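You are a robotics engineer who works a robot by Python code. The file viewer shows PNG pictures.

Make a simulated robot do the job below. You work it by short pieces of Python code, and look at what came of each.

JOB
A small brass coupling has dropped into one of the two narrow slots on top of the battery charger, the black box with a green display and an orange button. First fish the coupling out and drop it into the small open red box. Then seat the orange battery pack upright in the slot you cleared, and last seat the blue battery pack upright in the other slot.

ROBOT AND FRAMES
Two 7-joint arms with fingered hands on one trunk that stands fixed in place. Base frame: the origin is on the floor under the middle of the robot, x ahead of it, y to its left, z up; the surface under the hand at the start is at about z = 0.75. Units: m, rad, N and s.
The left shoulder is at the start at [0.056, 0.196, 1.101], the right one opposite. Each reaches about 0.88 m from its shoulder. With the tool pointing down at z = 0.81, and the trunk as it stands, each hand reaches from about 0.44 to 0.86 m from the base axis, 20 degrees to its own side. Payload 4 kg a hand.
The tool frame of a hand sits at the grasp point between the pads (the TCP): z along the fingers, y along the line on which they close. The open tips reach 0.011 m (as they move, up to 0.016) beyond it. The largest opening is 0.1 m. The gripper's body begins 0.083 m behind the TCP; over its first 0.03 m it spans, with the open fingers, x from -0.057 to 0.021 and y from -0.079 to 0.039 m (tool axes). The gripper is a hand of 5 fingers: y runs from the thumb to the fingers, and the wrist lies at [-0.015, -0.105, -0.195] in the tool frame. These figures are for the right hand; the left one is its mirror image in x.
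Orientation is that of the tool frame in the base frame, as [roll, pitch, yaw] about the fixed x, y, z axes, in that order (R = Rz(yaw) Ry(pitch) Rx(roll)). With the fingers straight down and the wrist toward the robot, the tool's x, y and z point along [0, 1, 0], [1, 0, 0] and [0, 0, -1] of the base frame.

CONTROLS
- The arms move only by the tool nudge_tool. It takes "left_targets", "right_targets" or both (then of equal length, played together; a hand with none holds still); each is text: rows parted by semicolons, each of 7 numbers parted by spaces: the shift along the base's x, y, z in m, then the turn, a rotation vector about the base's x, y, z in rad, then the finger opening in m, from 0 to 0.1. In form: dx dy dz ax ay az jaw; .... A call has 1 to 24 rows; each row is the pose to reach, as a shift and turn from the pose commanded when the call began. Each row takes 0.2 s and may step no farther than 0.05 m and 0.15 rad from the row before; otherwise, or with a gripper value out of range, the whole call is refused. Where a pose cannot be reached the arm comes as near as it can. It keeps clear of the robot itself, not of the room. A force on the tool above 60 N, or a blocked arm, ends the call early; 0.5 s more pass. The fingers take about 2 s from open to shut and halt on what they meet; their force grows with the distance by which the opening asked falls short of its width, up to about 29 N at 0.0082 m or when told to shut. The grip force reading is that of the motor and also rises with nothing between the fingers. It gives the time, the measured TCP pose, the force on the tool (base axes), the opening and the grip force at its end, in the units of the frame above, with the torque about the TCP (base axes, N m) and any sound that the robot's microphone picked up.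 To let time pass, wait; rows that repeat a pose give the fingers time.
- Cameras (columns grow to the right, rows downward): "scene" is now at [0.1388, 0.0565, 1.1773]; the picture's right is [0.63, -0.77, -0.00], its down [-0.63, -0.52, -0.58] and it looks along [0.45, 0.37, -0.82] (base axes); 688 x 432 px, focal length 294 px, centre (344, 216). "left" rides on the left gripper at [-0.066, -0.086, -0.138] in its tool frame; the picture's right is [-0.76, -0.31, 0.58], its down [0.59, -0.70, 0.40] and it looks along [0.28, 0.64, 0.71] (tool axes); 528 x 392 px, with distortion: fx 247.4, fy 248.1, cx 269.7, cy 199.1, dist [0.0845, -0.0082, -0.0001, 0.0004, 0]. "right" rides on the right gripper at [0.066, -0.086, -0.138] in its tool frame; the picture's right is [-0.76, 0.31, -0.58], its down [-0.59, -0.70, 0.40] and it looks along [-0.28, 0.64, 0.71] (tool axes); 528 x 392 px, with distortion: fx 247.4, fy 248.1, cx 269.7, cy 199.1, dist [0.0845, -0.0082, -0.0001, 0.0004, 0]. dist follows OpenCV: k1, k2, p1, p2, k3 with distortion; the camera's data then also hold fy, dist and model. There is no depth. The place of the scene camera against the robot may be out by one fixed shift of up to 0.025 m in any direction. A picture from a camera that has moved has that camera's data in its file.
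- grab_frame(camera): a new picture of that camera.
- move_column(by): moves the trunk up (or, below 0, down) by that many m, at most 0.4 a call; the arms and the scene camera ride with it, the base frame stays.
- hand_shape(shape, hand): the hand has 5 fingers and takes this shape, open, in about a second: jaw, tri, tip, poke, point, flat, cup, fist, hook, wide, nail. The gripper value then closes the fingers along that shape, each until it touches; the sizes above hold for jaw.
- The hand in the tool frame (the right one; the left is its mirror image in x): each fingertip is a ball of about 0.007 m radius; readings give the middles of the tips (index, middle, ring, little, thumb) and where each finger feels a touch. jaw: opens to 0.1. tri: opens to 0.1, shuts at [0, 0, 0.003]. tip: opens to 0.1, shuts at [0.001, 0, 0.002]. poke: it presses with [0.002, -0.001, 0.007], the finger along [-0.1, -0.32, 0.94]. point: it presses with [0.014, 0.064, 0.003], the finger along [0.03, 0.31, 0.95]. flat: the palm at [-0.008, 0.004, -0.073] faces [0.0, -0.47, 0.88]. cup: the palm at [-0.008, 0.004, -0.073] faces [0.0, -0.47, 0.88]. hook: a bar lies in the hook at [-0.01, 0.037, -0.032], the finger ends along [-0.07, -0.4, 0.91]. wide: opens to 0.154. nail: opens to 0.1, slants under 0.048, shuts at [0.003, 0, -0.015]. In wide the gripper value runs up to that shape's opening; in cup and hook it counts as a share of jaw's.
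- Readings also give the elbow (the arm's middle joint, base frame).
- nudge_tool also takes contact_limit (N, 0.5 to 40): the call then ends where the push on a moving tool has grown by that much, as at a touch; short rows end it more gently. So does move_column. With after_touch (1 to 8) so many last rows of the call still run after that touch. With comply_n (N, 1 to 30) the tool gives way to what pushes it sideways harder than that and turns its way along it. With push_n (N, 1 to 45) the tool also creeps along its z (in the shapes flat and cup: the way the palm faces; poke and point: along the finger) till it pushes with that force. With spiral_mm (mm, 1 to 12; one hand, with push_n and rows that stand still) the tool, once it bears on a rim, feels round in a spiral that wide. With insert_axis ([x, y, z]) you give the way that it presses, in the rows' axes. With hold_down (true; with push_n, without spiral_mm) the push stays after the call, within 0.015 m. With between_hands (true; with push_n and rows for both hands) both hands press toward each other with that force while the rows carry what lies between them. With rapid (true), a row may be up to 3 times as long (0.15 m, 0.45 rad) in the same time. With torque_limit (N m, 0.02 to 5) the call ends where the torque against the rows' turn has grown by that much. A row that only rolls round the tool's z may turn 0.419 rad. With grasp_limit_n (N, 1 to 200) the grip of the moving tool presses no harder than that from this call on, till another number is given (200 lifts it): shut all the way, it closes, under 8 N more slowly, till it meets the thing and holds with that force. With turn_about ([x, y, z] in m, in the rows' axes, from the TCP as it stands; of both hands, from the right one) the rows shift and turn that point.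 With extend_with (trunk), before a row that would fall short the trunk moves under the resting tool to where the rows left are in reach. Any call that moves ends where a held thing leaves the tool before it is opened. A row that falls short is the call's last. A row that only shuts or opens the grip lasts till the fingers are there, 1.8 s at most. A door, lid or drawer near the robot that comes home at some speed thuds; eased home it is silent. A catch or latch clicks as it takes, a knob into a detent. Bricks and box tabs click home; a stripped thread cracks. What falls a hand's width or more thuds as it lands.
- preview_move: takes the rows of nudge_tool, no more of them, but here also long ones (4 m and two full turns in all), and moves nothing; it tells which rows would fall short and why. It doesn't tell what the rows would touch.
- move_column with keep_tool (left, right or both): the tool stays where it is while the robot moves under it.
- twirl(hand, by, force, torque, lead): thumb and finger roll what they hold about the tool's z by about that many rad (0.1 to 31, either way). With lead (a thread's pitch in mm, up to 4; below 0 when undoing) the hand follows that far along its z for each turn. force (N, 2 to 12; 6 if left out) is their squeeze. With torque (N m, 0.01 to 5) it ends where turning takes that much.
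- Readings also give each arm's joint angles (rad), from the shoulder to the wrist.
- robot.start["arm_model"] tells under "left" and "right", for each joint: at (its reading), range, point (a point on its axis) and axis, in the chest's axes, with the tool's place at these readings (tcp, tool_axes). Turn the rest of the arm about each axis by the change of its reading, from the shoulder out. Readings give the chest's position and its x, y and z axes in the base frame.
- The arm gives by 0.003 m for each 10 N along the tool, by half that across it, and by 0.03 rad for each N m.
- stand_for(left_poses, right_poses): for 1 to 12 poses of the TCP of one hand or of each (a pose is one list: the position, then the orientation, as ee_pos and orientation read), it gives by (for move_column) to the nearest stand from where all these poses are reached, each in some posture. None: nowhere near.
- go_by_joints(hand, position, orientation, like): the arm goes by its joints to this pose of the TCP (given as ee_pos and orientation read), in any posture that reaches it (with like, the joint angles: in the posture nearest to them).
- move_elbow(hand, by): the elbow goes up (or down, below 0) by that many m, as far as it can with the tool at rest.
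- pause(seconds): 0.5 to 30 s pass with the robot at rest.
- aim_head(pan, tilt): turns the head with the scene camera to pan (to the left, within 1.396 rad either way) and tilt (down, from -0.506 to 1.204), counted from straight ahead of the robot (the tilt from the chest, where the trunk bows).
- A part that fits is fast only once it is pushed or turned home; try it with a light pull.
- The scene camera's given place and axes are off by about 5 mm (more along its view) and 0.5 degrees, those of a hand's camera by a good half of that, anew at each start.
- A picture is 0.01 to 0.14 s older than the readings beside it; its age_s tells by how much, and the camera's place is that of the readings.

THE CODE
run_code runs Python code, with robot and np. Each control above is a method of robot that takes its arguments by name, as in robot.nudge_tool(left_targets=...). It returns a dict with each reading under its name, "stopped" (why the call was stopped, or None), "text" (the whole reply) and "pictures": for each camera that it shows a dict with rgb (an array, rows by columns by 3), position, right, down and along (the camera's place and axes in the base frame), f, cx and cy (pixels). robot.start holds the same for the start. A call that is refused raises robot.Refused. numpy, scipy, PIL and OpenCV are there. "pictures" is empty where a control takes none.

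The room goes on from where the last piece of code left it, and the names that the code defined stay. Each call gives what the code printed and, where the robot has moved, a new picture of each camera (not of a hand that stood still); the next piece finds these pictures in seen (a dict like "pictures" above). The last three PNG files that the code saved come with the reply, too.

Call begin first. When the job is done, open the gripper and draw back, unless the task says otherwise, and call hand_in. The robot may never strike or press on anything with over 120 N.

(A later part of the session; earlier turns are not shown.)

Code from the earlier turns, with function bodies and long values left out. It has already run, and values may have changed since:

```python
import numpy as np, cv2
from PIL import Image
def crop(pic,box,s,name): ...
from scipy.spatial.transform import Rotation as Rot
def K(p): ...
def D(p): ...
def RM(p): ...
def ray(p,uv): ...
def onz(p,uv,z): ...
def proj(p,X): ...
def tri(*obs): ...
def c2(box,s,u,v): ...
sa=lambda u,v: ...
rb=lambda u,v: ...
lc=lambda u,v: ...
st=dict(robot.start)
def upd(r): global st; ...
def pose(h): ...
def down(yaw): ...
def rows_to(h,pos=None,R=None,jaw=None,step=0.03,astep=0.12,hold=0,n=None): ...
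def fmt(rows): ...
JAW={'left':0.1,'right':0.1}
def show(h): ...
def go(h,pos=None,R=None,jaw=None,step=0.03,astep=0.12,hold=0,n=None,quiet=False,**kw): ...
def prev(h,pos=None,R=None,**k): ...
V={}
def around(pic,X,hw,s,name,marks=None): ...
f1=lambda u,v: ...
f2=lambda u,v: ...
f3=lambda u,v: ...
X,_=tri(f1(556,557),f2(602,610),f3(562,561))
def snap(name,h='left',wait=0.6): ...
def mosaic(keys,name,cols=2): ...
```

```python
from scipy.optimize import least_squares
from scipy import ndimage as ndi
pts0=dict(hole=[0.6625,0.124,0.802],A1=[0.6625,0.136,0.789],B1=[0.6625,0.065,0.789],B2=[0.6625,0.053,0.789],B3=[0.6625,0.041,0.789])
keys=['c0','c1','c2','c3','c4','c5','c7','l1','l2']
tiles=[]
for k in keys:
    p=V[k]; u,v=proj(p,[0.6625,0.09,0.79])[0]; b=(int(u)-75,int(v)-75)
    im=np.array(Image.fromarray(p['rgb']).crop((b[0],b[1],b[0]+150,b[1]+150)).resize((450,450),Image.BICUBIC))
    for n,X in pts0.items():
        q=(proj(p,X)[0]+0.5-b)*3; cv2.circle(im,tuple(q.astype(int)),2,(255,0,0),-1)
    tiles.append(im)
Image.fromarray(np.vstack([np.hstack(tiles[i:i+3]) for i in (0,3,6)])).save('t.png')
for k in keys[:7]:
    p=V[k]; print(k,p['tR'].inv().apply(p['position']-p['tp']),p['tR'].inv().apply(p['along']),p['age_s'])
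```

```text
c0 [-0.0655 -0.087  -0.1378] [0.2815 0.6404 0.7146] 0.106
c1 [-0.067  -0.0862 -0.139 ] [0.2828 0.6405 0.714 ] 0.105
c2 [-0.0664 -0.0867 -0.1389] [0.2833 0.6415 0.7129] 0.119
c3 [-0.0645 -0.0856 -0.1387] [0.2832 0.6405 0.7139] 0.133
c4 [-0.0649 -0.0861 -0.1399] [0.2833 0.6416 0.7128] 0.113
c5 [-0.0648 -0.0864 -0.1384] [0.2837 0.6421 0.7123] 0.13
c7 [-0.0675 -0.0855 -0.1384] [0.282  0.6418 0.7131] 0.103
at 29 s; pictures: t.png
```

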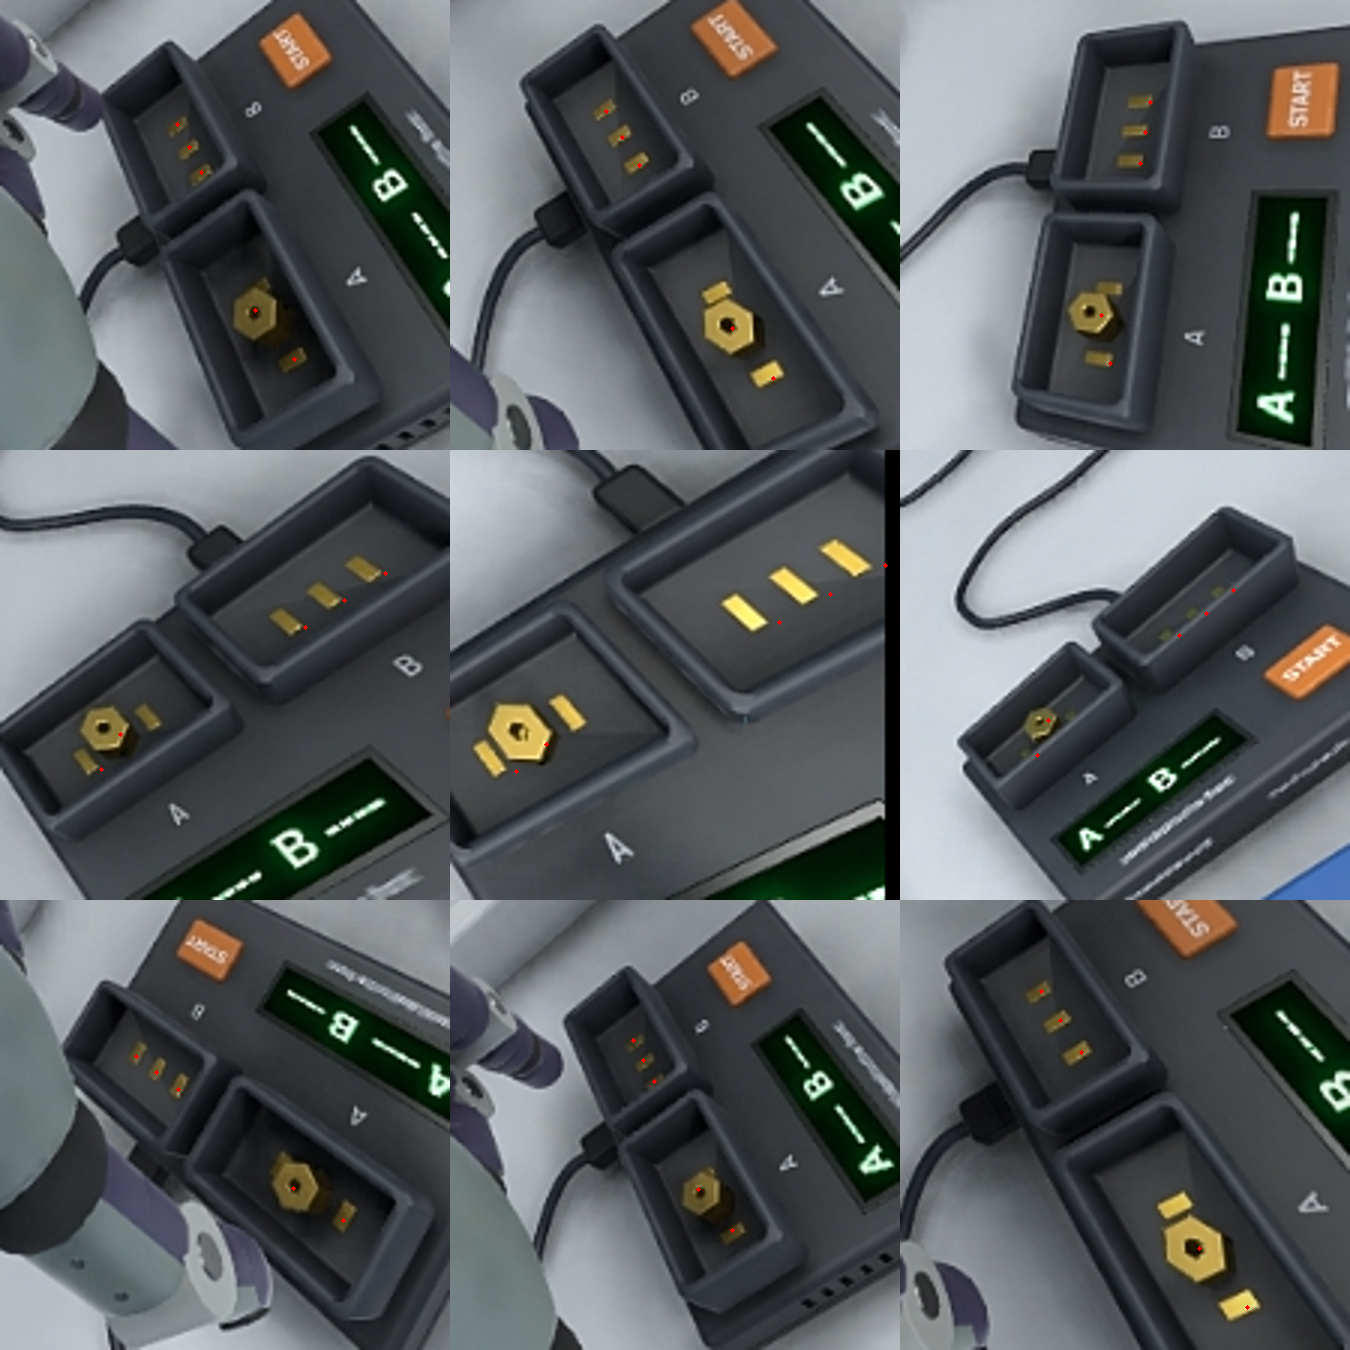

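```python
raw={'c0':dict(hole=(255,313),A1=(292,359),B1=(201,175),B2=(188,150),B3=(178,125),A=(356,276),B=(253,108),ST=(295,50)),
'c1':dict(hole=(728,325),A1=(767,374),B1=(636,162),B2=(620,135),B3=(604,109),A=(831,287),B=(689,96),ST=(734,38)),
'c2':dict(hole=(1090,312),A1=(1098,358),B1=(1129,160),B2=(1134,131),B3=(1140,101),A=(1194,338),B=(1219,131),ST=(1303,100)),
'c3':dict(hole=(103,728),A1=(85,762),B1=(286,622),B2=(323,596),B3=(363,568),A=(178,813),B=(407,665)),
'c4':dict(hole=(519,732),A1=(489,758),B1=(744,612),B2=(793,585),B3=(845,557),A=(618,847)),
'c5':dict(hole=(1040,722),B1=(1166,636),B2=(1192,615),B3=(1218,592),A=(1091,778),B=(1245,652),ST=(1309,662)),
'c7':dict(hole=(294,1186),A1=(345,1215),B1=(179,1086),B2=(158,1069),B3=(138,1052),A=(357,1115),B=(197,1011),ST=(210,950))}
obs=[]
for k,d in raw.items():
    p=V[k]; u,v=proj(p,[0.6625,0.09,0.79])[0]; b=(int(u)-75,int(v)-75)
    for n,(uu,vv) in d.items(): obs.append((k,n,np.array([b[0]+(uu%450+0.5)/3-0.5,b[1]+(vv%450+0.5)/3-0.5])))
# red switch of the power strip as a far point
for k,uv in dict(c0=(238,107),c1=(273,126),c2=(386,33),c6=(277,109)).items():
    im=V[k]['rgb'].astype(float); m=(im[...,0]>1.8*im[...,1])&(im[...,0]>80)
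    lab,n=ndi.label(m); l=lab[uv[1],uv[0]]; cy,cx=ndi.center_of_mass(lab==l); obs.append((k,'SW',np.array([cx,cy])))
names=sorted({n for _,n,_ in obs})
def corr(p,x):
    M=RM(p); M2=M@Rot.from_rotvec(x[3:6]).as_matrix()
    q=dict(p); q['position']=p['position']+M@x[:3]; q['right'],q['down'],q['along']=M2.T; return q
X0=np.array([tri(*[(V[k],uv) for k,m,uv in obs if m==n])[0] for n in names])
def res(x):
    Xs=x[6:].reshape(-1,3); C={k:corr(V[k],x) for k in {o[0] for o in obs}}
    r=[proj(C[k],Xs[names.index(n)])[0]-uv for k,n,uv in obs]
    return np.concatenate([np.ravel(r)/0.5,x[:3]/0.003,x[3:6]/0.006])
s=least_squares(res,np.r_[np.zeros(6),X0.ravel()],x_scale=1e-3)
print(s.x[:6]); r=s.fun[:-6].reshape(-1,2)*0.5; print('rms',np.sqrt((r**2).mean()))
cov=np.linalg.inv(s.jac.T@s.jac); sd=np.sqrt(np.diag(cov)); print(sd[:6])
for i,n in enumerate(names): print(n,s.x[6+3*i:9+3*i],sd[6+3*i:9+3*i])
for k in V:
    rr=[r[i] for i,o in enumerate(obs) if o[0]==k]
    if rr: print(k,np.mean(rr,0))
XL=s.x[:6].copy()
```

```text
[ 0.0006  0.0005 -0.0049 -0.0053 -0.0012  0.0023]
rms 0.5187360208389977
[0.0018 0.0013 0.0022 0.0022 0.0025 0.0019]
A [0.6364 0.1269 0.7853] [0.0002 0.0002 0.0031]
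A1 [0.6633 0.1392 0.7899] [0.0003 0.0002 0.0031]
B [0.6369 0.0545 0.7839] [0.0003 0.0004 0.0032]
B1 [0.6634 0.0673 0.7888] [0.0003 0.0003 0.0031]
B2 [0.6634 0.0555 0.7888] [0.0003 0.0004 0.0031]
B3 [0.6631 0.0435 0.7892] [0.0003 0.0004 0.0031]
ST [0.6135 0.0468 0.7865] [0.0003 0.0005 0.0031]
SW [ 0.6613 -0.134   0.8043] [0.0007 0.0017 0.0034]
hole [0.6635 0.127  0.8013] [0.0002 0.0002 0.0031]
c0 [-0.3525 -0.4847]
c1 [-0.3077  0.3747]
c2 [0.4869 0.9123]
c3 [-0.3889  0.3468]
c4 [ 0.482  -0.6746]
c5 [-0.086  -0.3828]
c6 [0.1991 0.1207]
c7 [ 0.1373 -0.3207]
at 29 s; pictures: none, as the robot has not moved
```

```python
def CL(k): return corr(V[k],XL)
def ortho(p,c,z,hx,hy,ppm=10000,grid=0.01):
    # up = +x, right = -y
    H,W=int(2*hx*ppm),int(2*hy*ppm)
    xs=c[0]+hx-(np.arange(H)+.5)/ppm; ys=c[1]+hy-(np.arange(W)+.5)/ppm
    G=np.stack(np.meshgrid(xs,ys,indexing='ij')+[np.full((H,W),z)],-1) if isinstance(np.meshgrid(xs,ys),list) else np.stack(list(np.meshgrid(xs,ys,indexing='ij'))+[np.full((H,W),z)],-1)
    c3=(G.reshape(-1,3)-p['position'])@RM(p); x=c3[:,0]/c3[:,2]; y=c3[:,1]/c3[:,2]; d=D(p); r2=x*x+y*y; f=1+d[0]*r2+d[1]*r2*r2
    u=(x*f+2*d[2]*x*y+d[3]*(r2+2*x*x))*p['f']+p['cx']; v=(y*f+d[2]*(r2+2*y*y)+2*d[3]*x*y)*p.get('fy',p['f'])+p['cy']
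    im=cv2.remap(p['rgb'],u.reshape(H,W).astype('f4'),v.reshape(H,W).astype('f4'),cv2.INTER_CUBIC)
    return im
def grid(im,c,hx,hy,ppm,g=0.01,gam=0.6):
    im=(255*(im/255.)**gam).astype('u1').copy(); H,W=im.shape[:2]
    for x in np.arange(np.ceil((c[0]-hx)/g)*g,c[0]+hx,g):
        r=int(round((c[0]+hx-x)*ppm)); cv2.line(im,(0,r),(12,r),(255,0,0),1); cv2.putText(im,'%.3f'%x,(14,r+4),0,0.35,(255,0,0),1)
        for y in np.arange(np.ceil((c[1]-hy)/g)*g,c[1]+hy,g): cv2.circle(im,(int(round((c[1]+hy-y)*ppm)),r),1,(255,0,0),-1)
    for y in np.arange(np.ceil((c[1]-hy)/g)*g,c[1]+hy,g):
        q=int(round((c[1]+hy-y)*ppm)); cv2.putText(im,'%.2f'%y,(q-14,10),0,0.35,(255,0,0),1)
    return im
c=(0.6635,0.091)
ims=[grid(ortho(CL(k),c,0.804,0.027,0.075,6000),c,0.027,0.075,6000) for k in ['c1','c2','c3','c4']]
Image.fromarray(np.vstack(ims)).save('o.png')
```

```text
at 29 s; pictures: o.png
```

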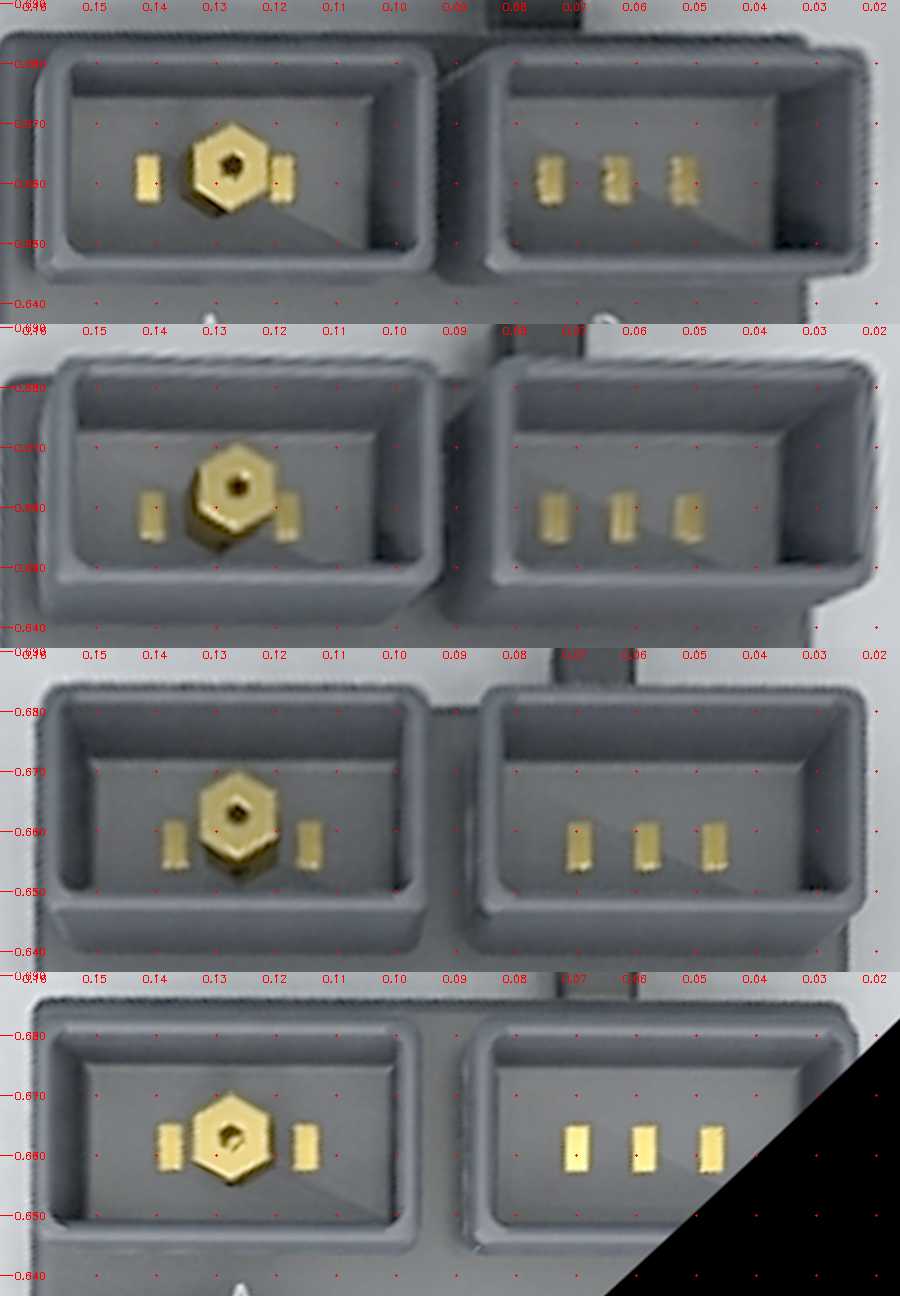

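```python
go('left',[0.6635,0.127,0.86],down(0),jaw=0.02,hold=8)
print(st['left_fingertips'])
prev('right',[0.60,-0.03,0.89],down(2.5))
go('right',[0.60,-0.03,0.89],down(2.5))
snap('t0'); snap('rt0','right')
print(st['text'])
around(V['rt0'],[0.6635,0.127,0.85],70,7,'a.png')
around(V['t0'],[0.6635,0.127,0.84],70,7,'b.png')
```

```text
left pos [0.6625, 0.1268, 0.8583] ori [-3.138, 0.001, -0.007] F [0.7, 0.4, -0.4] M [0.04, 0.0, 0.03] w 0.0221 grip 0.0 stop None
[[0.0004, 0.0167, 0.0032], [0.0095, -0.0107, -0.0331], [0.0239, -0.0167, -0.0407], [0.0327, -0.0158, -0.0492], [-0.0002, -0.0183, 0.0028]]
every row is in reach
right fingertips at the last pose, as now bent (base frame): [[0.627, 0.018, 0.892], [0.642, 0.009, 0.888], [0.655, -0.001, 0.892], [0.665, -0.013, 0.913], [0.564, -0.077, 0.889]]
right pos [0.6004, -0.0306, 0.8892] ori [3.139, 0.005, 2.494] F [0.7, -0.3, 0.6] M [0.02, 0.01, 0.03] w 0.1 grip 0.1 stop None
time_s: 35.6
left_ee_pos: [0.662, 0.1271, 0.8584]
left_orientation: [-3.14, 0.003, -0.005]
left_ft_force: [-0.4, 0.0, 1.3]
left_mean force: [-0.25, 0.08, -0.12]
left_moment: [0.0, -0.02, -0.01]
left_width: 0.0221
left_finger_force: 0.2
left_shape: tip
left_fingertips: [[0.0004, 0.0167, 0.0032], [0.0095, -0.0107, -0.0331], [0.0239, -0.0167, -0.0407], [0.0327, -0.0158, -0.0492], [-0.0002, -0.0183, 0.0028]]
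left_joint angles: [1.314, 0.351, -0.747, 0.869, 1.459, -1.6, -1.216]
left_elbow: [0.3684, 0.2963, 1.0005]
right_ee_pos: [0.5997, -0.0299, 0.8904]
right_orientation: [3.141, 0.005, 2.505]
right_ft_force: [-0.5, -0.3, -0.2]
right_mean force: [0.08, -0.02, 0.0]
right_moment: [0.01, 0.0, 0.0]
right_width: 0.1
right_finger_force: 0.1
right_shape: jaw
right_fingertips: [[0.007, 0.0551, 0.0006], [-0.0116, 0.057, 0.0035], [-0.0275, 0.057, -0.0001], [-0.0433, 0.053, -0.0204], [0.0005, -0.0582, 0.0029]]
right_joint angles: [1.133, 0.435, -0.78, 1.628, 1.075, -1.415, -0.079]
right_elbow: [0.3396, -0.3231, 0.9527]
trunk travel left (down, up): [-0.3, 0.447]
chest position: [0.0376, -0.0004, 1.1041]
chest axes: [[0.9926, 0.0001, -0.1217], [-0.0001, 1.0, 0.0], [0.1217, 0.0, 0.9926]]
head pan, tilt: [0.688, 0.956]
a.png (192, 51, 332, 191) 7
b.png (217, 183, 357, 323) 7
at 36 s; pictures: scene, right, left, a.png, b.png
```

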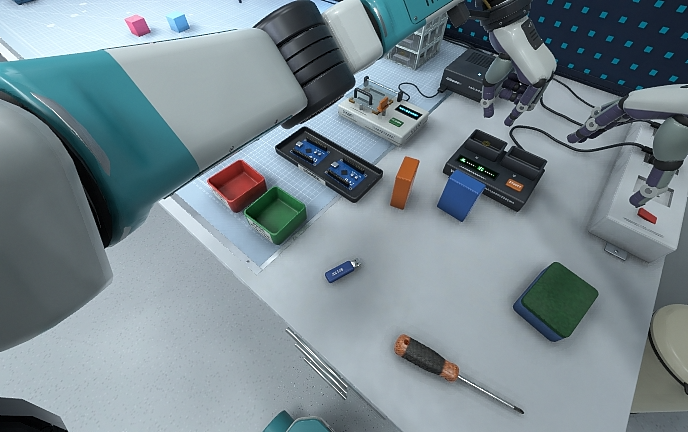

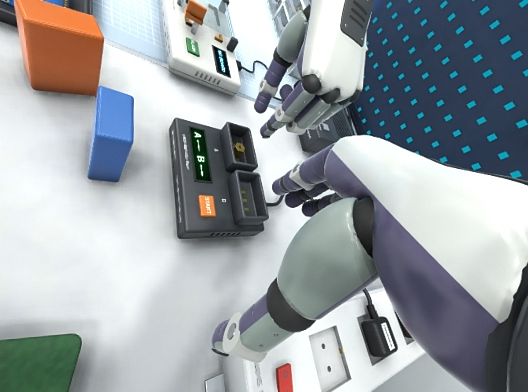

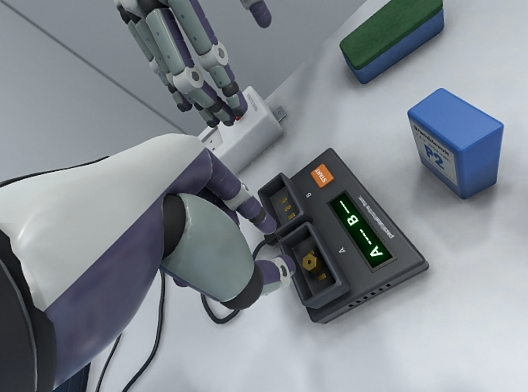

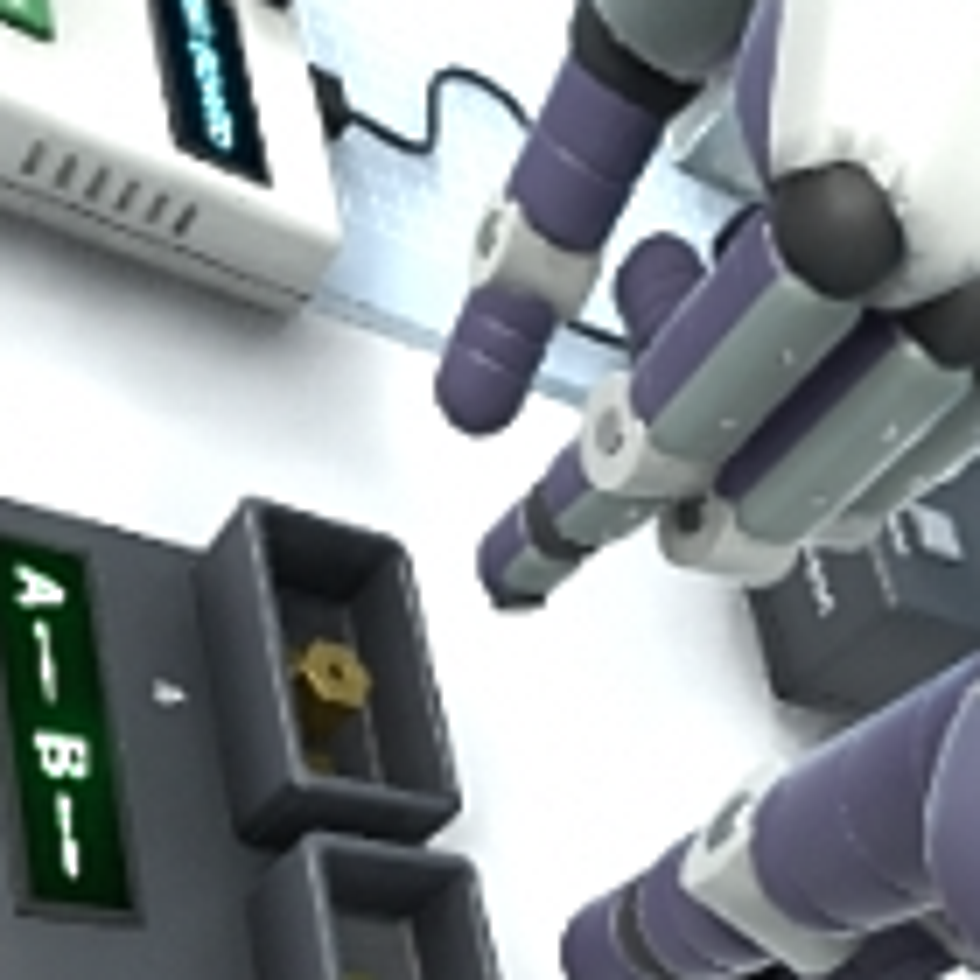

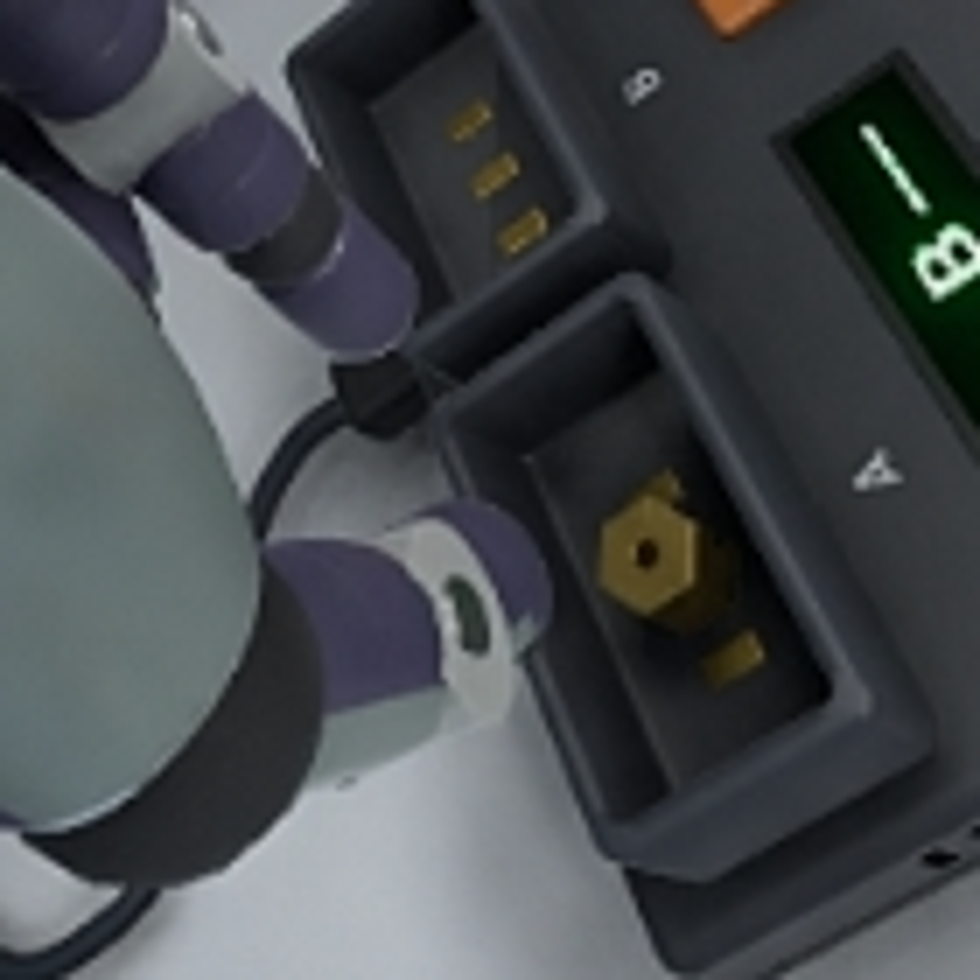

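```python
CMD={'left':(np.array([0.6622,0.127,0.8583]),Rot.from_euler('xyz',[np.pi+0.002,0.002,-0.005])),'right':pose('right')}
def mv(h,pos=None,R=None,jaw=None,step=0.03,astep=0.12,hold=0,n=None,quiet=False,d=None,**kw):
    p0,R0=CMD[h]
    if d is not None: pos=p0+np.array(d)
    dd=np.zeros(3) if pos is None else np.array(pos)-p0
    rv=np.zeros(3) if R is None else (R*R0.inv()).as_rotvec()
    if jaw is not None: JAW[h]=jaw
    if n is None: n=max(1,int(np.ceil(max(np.linalg.norm(dd)/step,np.linalg.norm(rv)/astep)-1e-9)))
    rows=[list(dd*(i+1)/n)+list(rv*(i+1)/n)+[JAW[h]] for i in range(n)]; rows+=[rows[-1]]*hold
    r=upd(robot.nudge_tool(**{h+'_targets':fmt(rows)},**kw))
    if r['stopped'] or 'push_n' in kw or 'comply_n' in kw: CMD[h]=pose(h)
    else: CMD[h]=(p0+dd,Rot.from_rotvec(rv)*R0)
    if not quiet:
        show(h)
        extra=[l for l in r['text'].split('\n') if not any(l.startswith(a) for a in ('time_s','left_','right_','trunk','chest','head'))or 'touch' in l]
        if extra: print('   ',extra)
    return r
mv('left',[0.6635,0.1263,0.835],down(0),jaw=0.0165,hold=3)
mv('left',[0.6635,0.1263,0.823],step=0.004,contact_limit=2)
print(st['left_fingertips'])
snap('t1'); snap('rt1','right'); show('left')
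around(V['rt1'],[0.6635,0.127,0.815],50,9,'a.png')
around(CL('t1'),[0.6635,0.127,0.81],60,8,'b.png')
```

```text
left pos [0.6638, 0.1253, 0.8354] ori [3.136, -0.003, 0.003] F [0.5, 0.2, -0.4] M [0.0, 0.01, -0.01] w 0.0224 grip 0.0 stop None
    ["left joints allow a turn about the tool's z of: [0.349, -3.491]"]
left pos [0.665, 0.1258, 0.8235] ori [3.137, -0.004, 0.004] F [0.9, 0.1, -0.1] M [0.01, 0.02, 0.0] w 0.0224 grip 0.1 stop None
    ["left joints allow a turn about the tool's z of: [0.349, -3.491]"]
[[-0.0016, 0.0141, 0.003], [0.0089, -0.0116, -0.032], [0.0239, -0.0167, -0.0407], [0.0327, -0.0158, -0.0492], [0.0005, -0.0164, 0.0019]]
left pos [0.6651, 0.1256, 0.8236] ori [3.137, -0.004, 0.002] F [0.8, -0.8, 0.8] M [-0.03, -0.02, 0.0] w 0.0224 grip 0.0 stop None
a.png (197, 88, 297, 188) 9
b.png (226, 187, 346, 307) 8
at 40 s; pictures: scene, left, a.png, b.png
```

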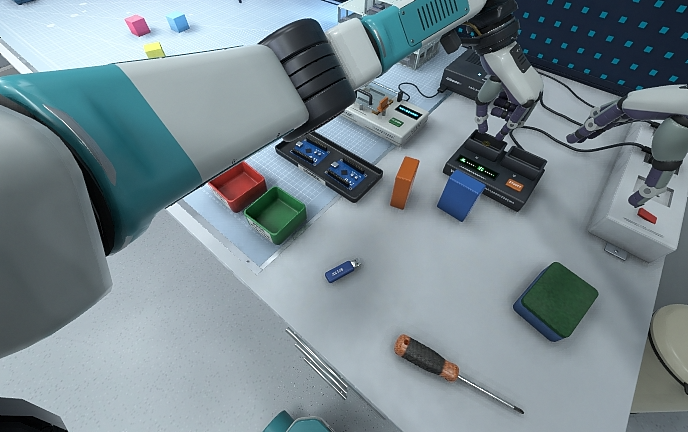

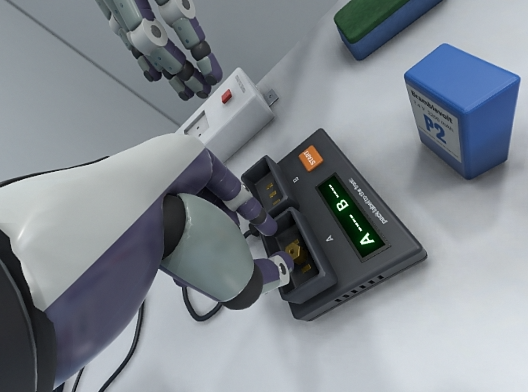

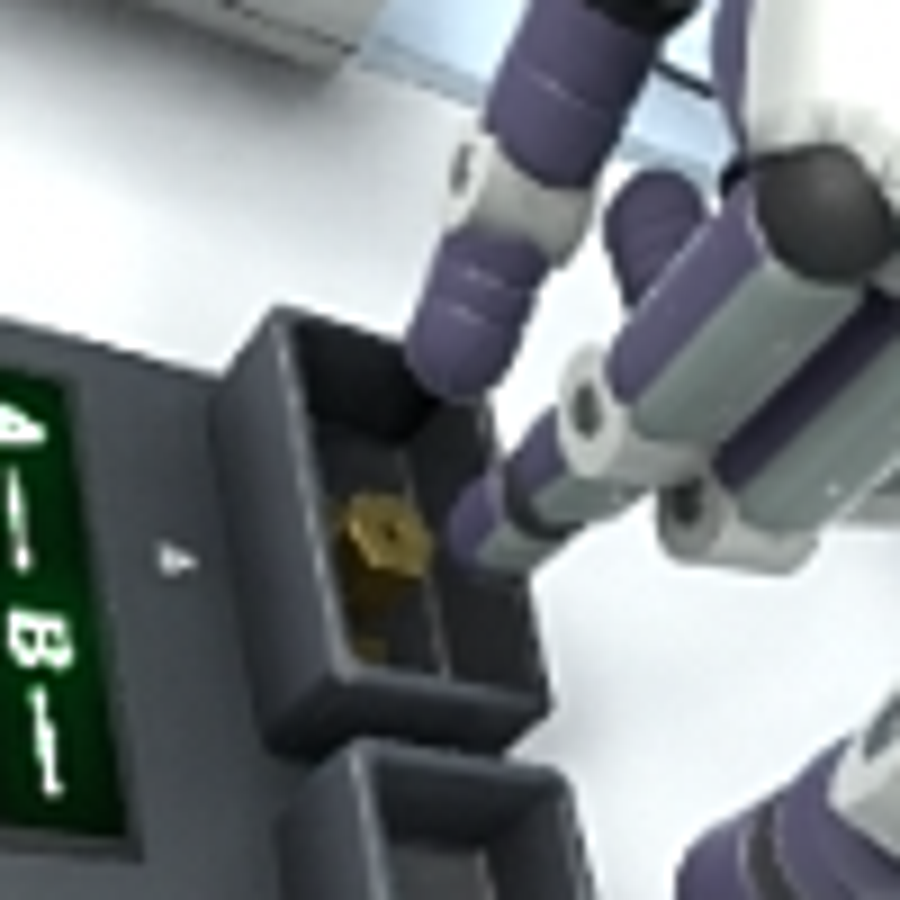

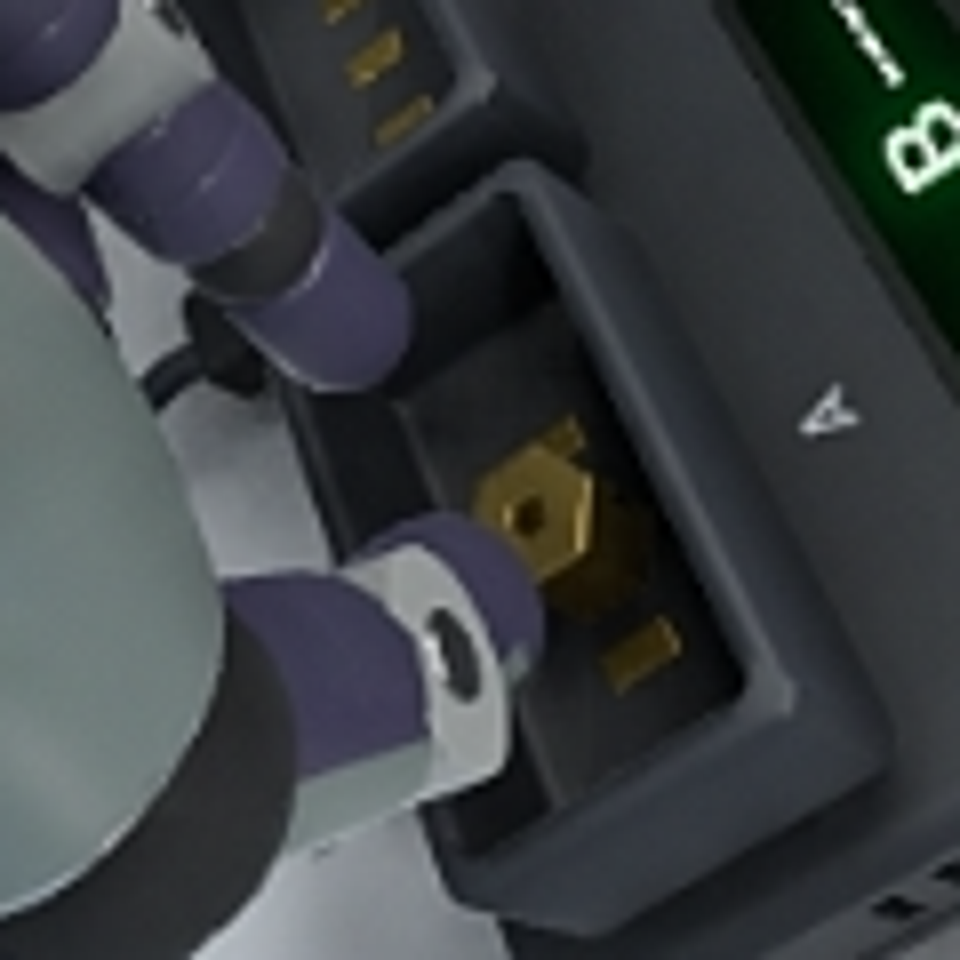

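```python
def tips(h):
    p,R=pose(h); return p+R.apply(np.array(st[h+'_fingertips']))
def circ(pic,X,r=0.007):
    d=X-pic['position']; d/=np.linalg.norm(d); a=np.cross(d,[0,0,1]); a/=np.linalg.norm(a); b=np.cross(d,a)
    t=np.linspace(0,2*np.pi,30); return X+r*(np.outer(np.cos(t),a)+np.outer(np.sin(t),b))
T=tips('left'); print(T[[0,4]])
p=CL('t1'); hole=np.array([0.6635,0.127,0.8013])
around(p,[0.6635,0.127,0.81],60,8,'b.png',[circ(p,T[0]),circ(p,T[4]),[hole]])
p=V['rt1']
around(p,[0.6635,0.127,0.815],50,9,'a.png',[circ(p,T[0]),circ(p,T[4]),[hole]])
```

```text
[[0.6635 0.1115 0.8207]
 [0.6656 0.142  0.8216]]
b.png (226, 187, 346, 307) 8
a.png (197, 88, 297, 188) 9
at 40 s; pictures: b.png, a.png
```

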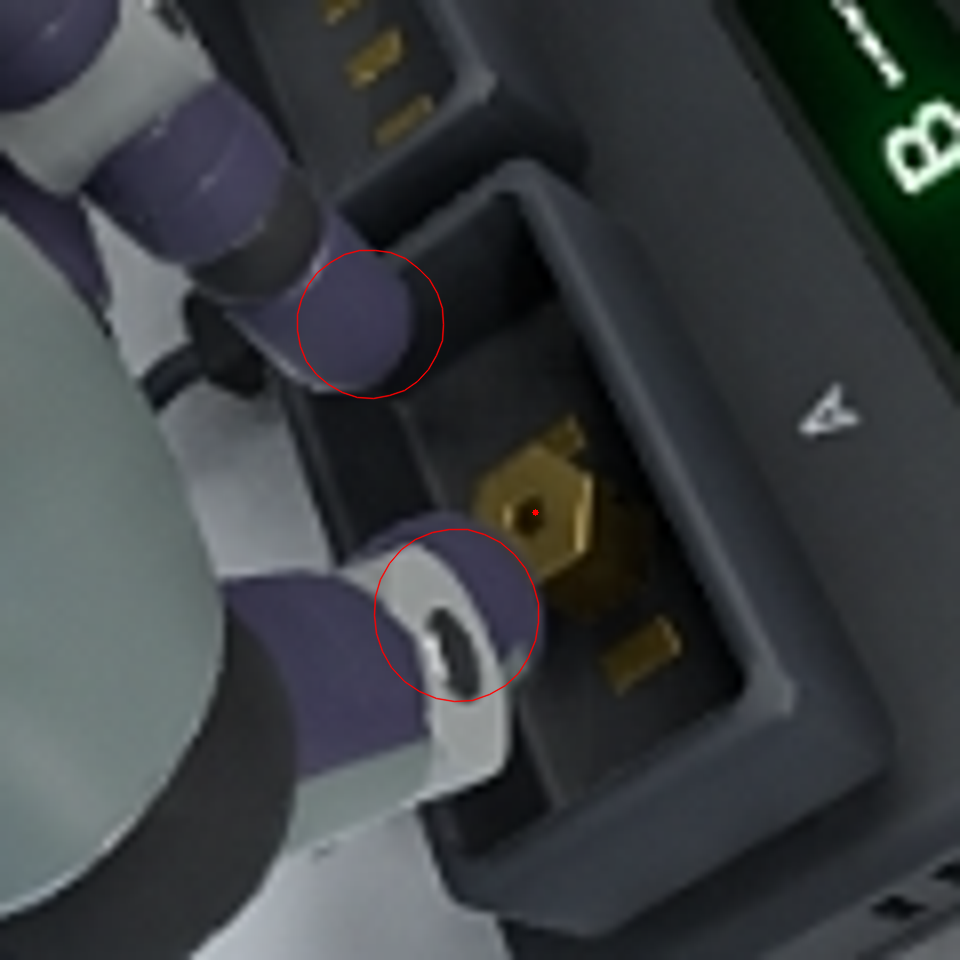

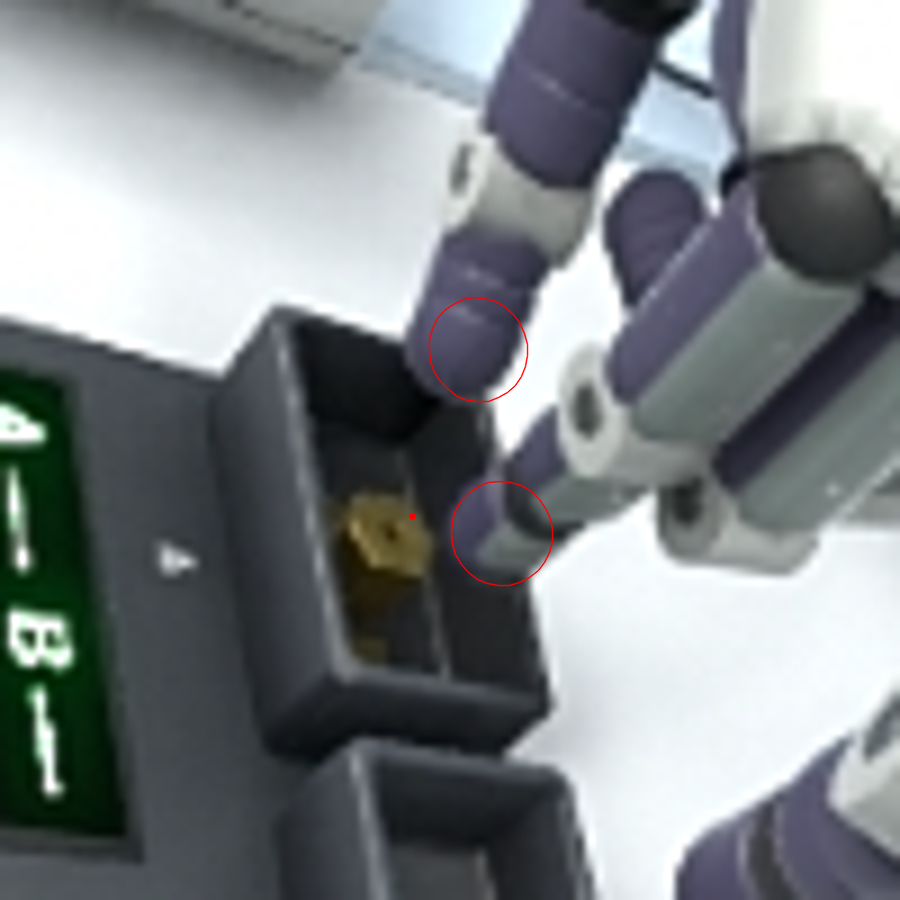

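```python
mv('left',[0.663,0.1268,0.823],jaw=0.0198,hold=3); print(tips('left')[[0,4]])
mv('left',[0.663,0.1268,0.801],step=0.002,contact_limit=2.5); print(tips('left')[[0,4]])
snap('t2'); snap('rt2','right'); show('left'); print([l for l in st['text'].split('\n') if 'touch' in l or 'mean' in l])
around(V['rt2'],[0.6635,0.127,0.81],50,9,'a.png')
around(CL('t2'),[0.6635,0.127,0.80],60,8,'b.png')
```

```text
left pos [0.6651, 0.1257, 0.8236] ori [3.137, -0.004, 0.005] F [0.1, -0.4, 0.2] M [0.02, 0.0, 0.01] w 0.0129 grip 0.1 stop None
    ["left joints allow a turn about the tool's z of: [0.349, -3.491]"]
[[0.6643 0.1118 0.8199]
 [0.6649 0.1388 0.8216]]
left pos [0.664, 0.1265, 0.8029] ori [3.136, -0.003, 0.001] F [0.4, -2.1, 1.4] M [0.04, 0.0, 0.0] w 0.0189 grip 0.1 stop stopped in row 11 (left hand): the force on the tool changed by as much as was asked; the commanded pose now lies on the row's line, as far along as the tool got
    ['left_touch: [-, -, -, -, [0.0, -0.0277, -0.0009]]', "left joints allow a turn about the tool's z of: [0.175, -2.618]", "stopped in row 11 (left hand): the force on the tool changed by as much as was asked; the commanded pose now lies on the row's line, as far along as the tool got"]
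[[0.6641 0.1092 0.7985]
 [0.6631 0.1434 0.7999]]
left pos [0.6639, 0.1267, 0.803] ori [3.138, -0.003, 0.001] F [0.1, -2.6, 0.8] M [0.06, -0.02, 0.01] w 0.0194 grip 0.0 stop None
['left_mean force: [0.21, -2.51, 1.84]', 'left_touch: [-, -, -, -, [-0.0004, -0.0292, -0.001]]', 'right_mean force: [0.25, -0.24, 0.01]']
a.png (195, 91, 295, 191) 9
b.png (215, 183, 335, 303) 8
at 46 s; pictures: scene, left, a.png, b.png
```

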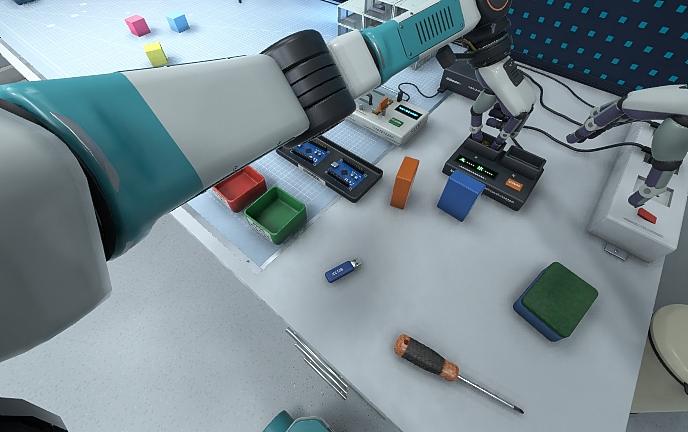

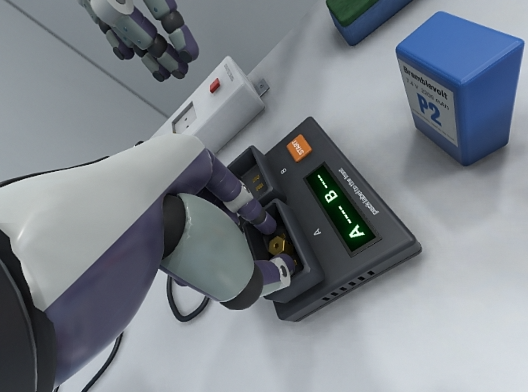

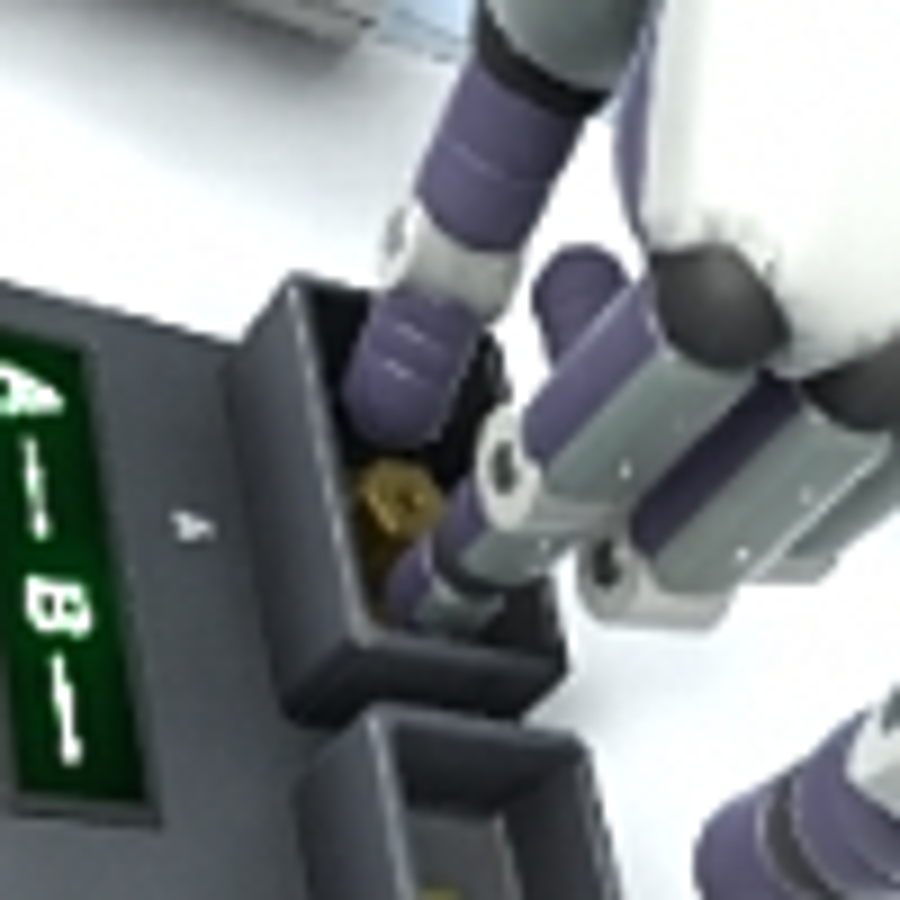

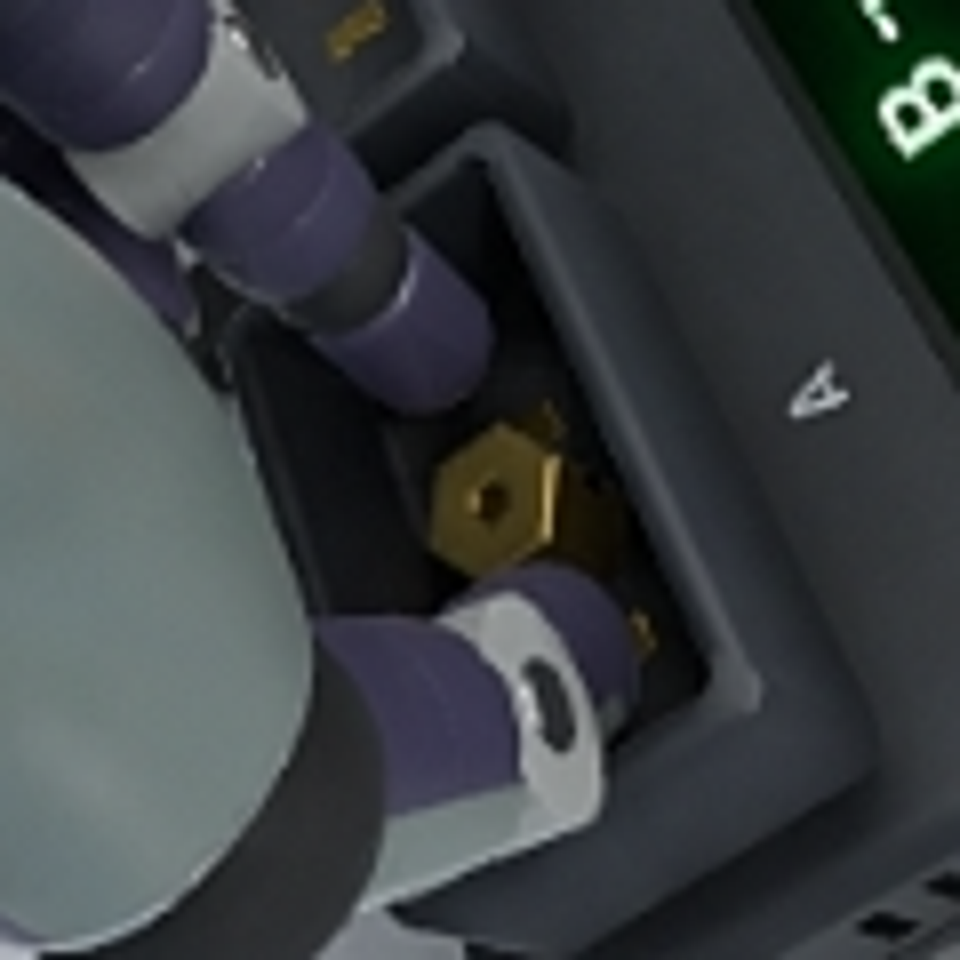

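```python
mv('left',d=[0,-0.0007,0],jaw=0.016,hold=5); print(tips('left')[[0,4]])
mv('left',d=[0,0,-0.008],step=0.001,contact_limit=2.5); print(tips('left')[[0,4]])
snap('t3'); snap('rt3','right'); show('left'); print([l for l in st['text'].split('\n') if 'touch' in l or 'mean' in l])
around(V['rt3'],[0.6635,0.127,0.81],50,9,'a.png')
around(CL('t3'),[0.6635,0.127,0.80],60,8,'b.png')
```

```text
left pos [0.6638, 0.1268, 0.8025] ori [3.136, -0.003, 0.001] F [0.2, -0.5, -0.2] M [-0.01, -0.02, 0.0] w 0.0156 grip 0.1 stop None
    ["left joints allow a turn about the tool's z of: [0.175, -2.618]"]
[[0.6626 0.1115 0.7997]
 [0.664  0.1429 0.7991]]
left pos [0.6638, 0.1264, 0.7971] ori [3.137, -0.004, 0.005] F [-1.0, -3.8, 0.2] M [0.06, 0.0, 0.01] w 0.016 grip 0.1 stop stopped in row 8 (left hand): the force on the tool changed by as much as was asked; the commanded pose now lies on the row's line, as far along as the tool got
    ['left_touch: [-, -, -, -, [-0.0002, -0.0307, -0.0062]]', "left joints allow a turn about the tool's z of: [0.175, -2.618]", "stopped in row 8 (left hand): the force on the tool changed by as much as was asked; the commanded pose now lies on the row's line, as far along as the tool got"]
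[[0.6627 0.1111 0.7943]
 [0.6638 0.141  0.7956]]
left pos [0.6636, 0.1262, 0.7975] ori [3.14, -0.004, 0.001] F [1.4, -2.8, 2.8] M [0.08, 0.0, -0.03] w 0.0151 grip 0.0 stop None
['left_mean force: [0.21, -2.47, 2.21]', 'left_touch: [-, -, -, -, [-0.0001, -0.0305, -0.0057]]', 'right_mean force: [-0.09, -0.06, 0.2]']
a.png (195, 92, 295, 192) 9
b.png (210, 184, 330, 304) 8
at 50 s; pictures: scene, left, a.png, b.png
```

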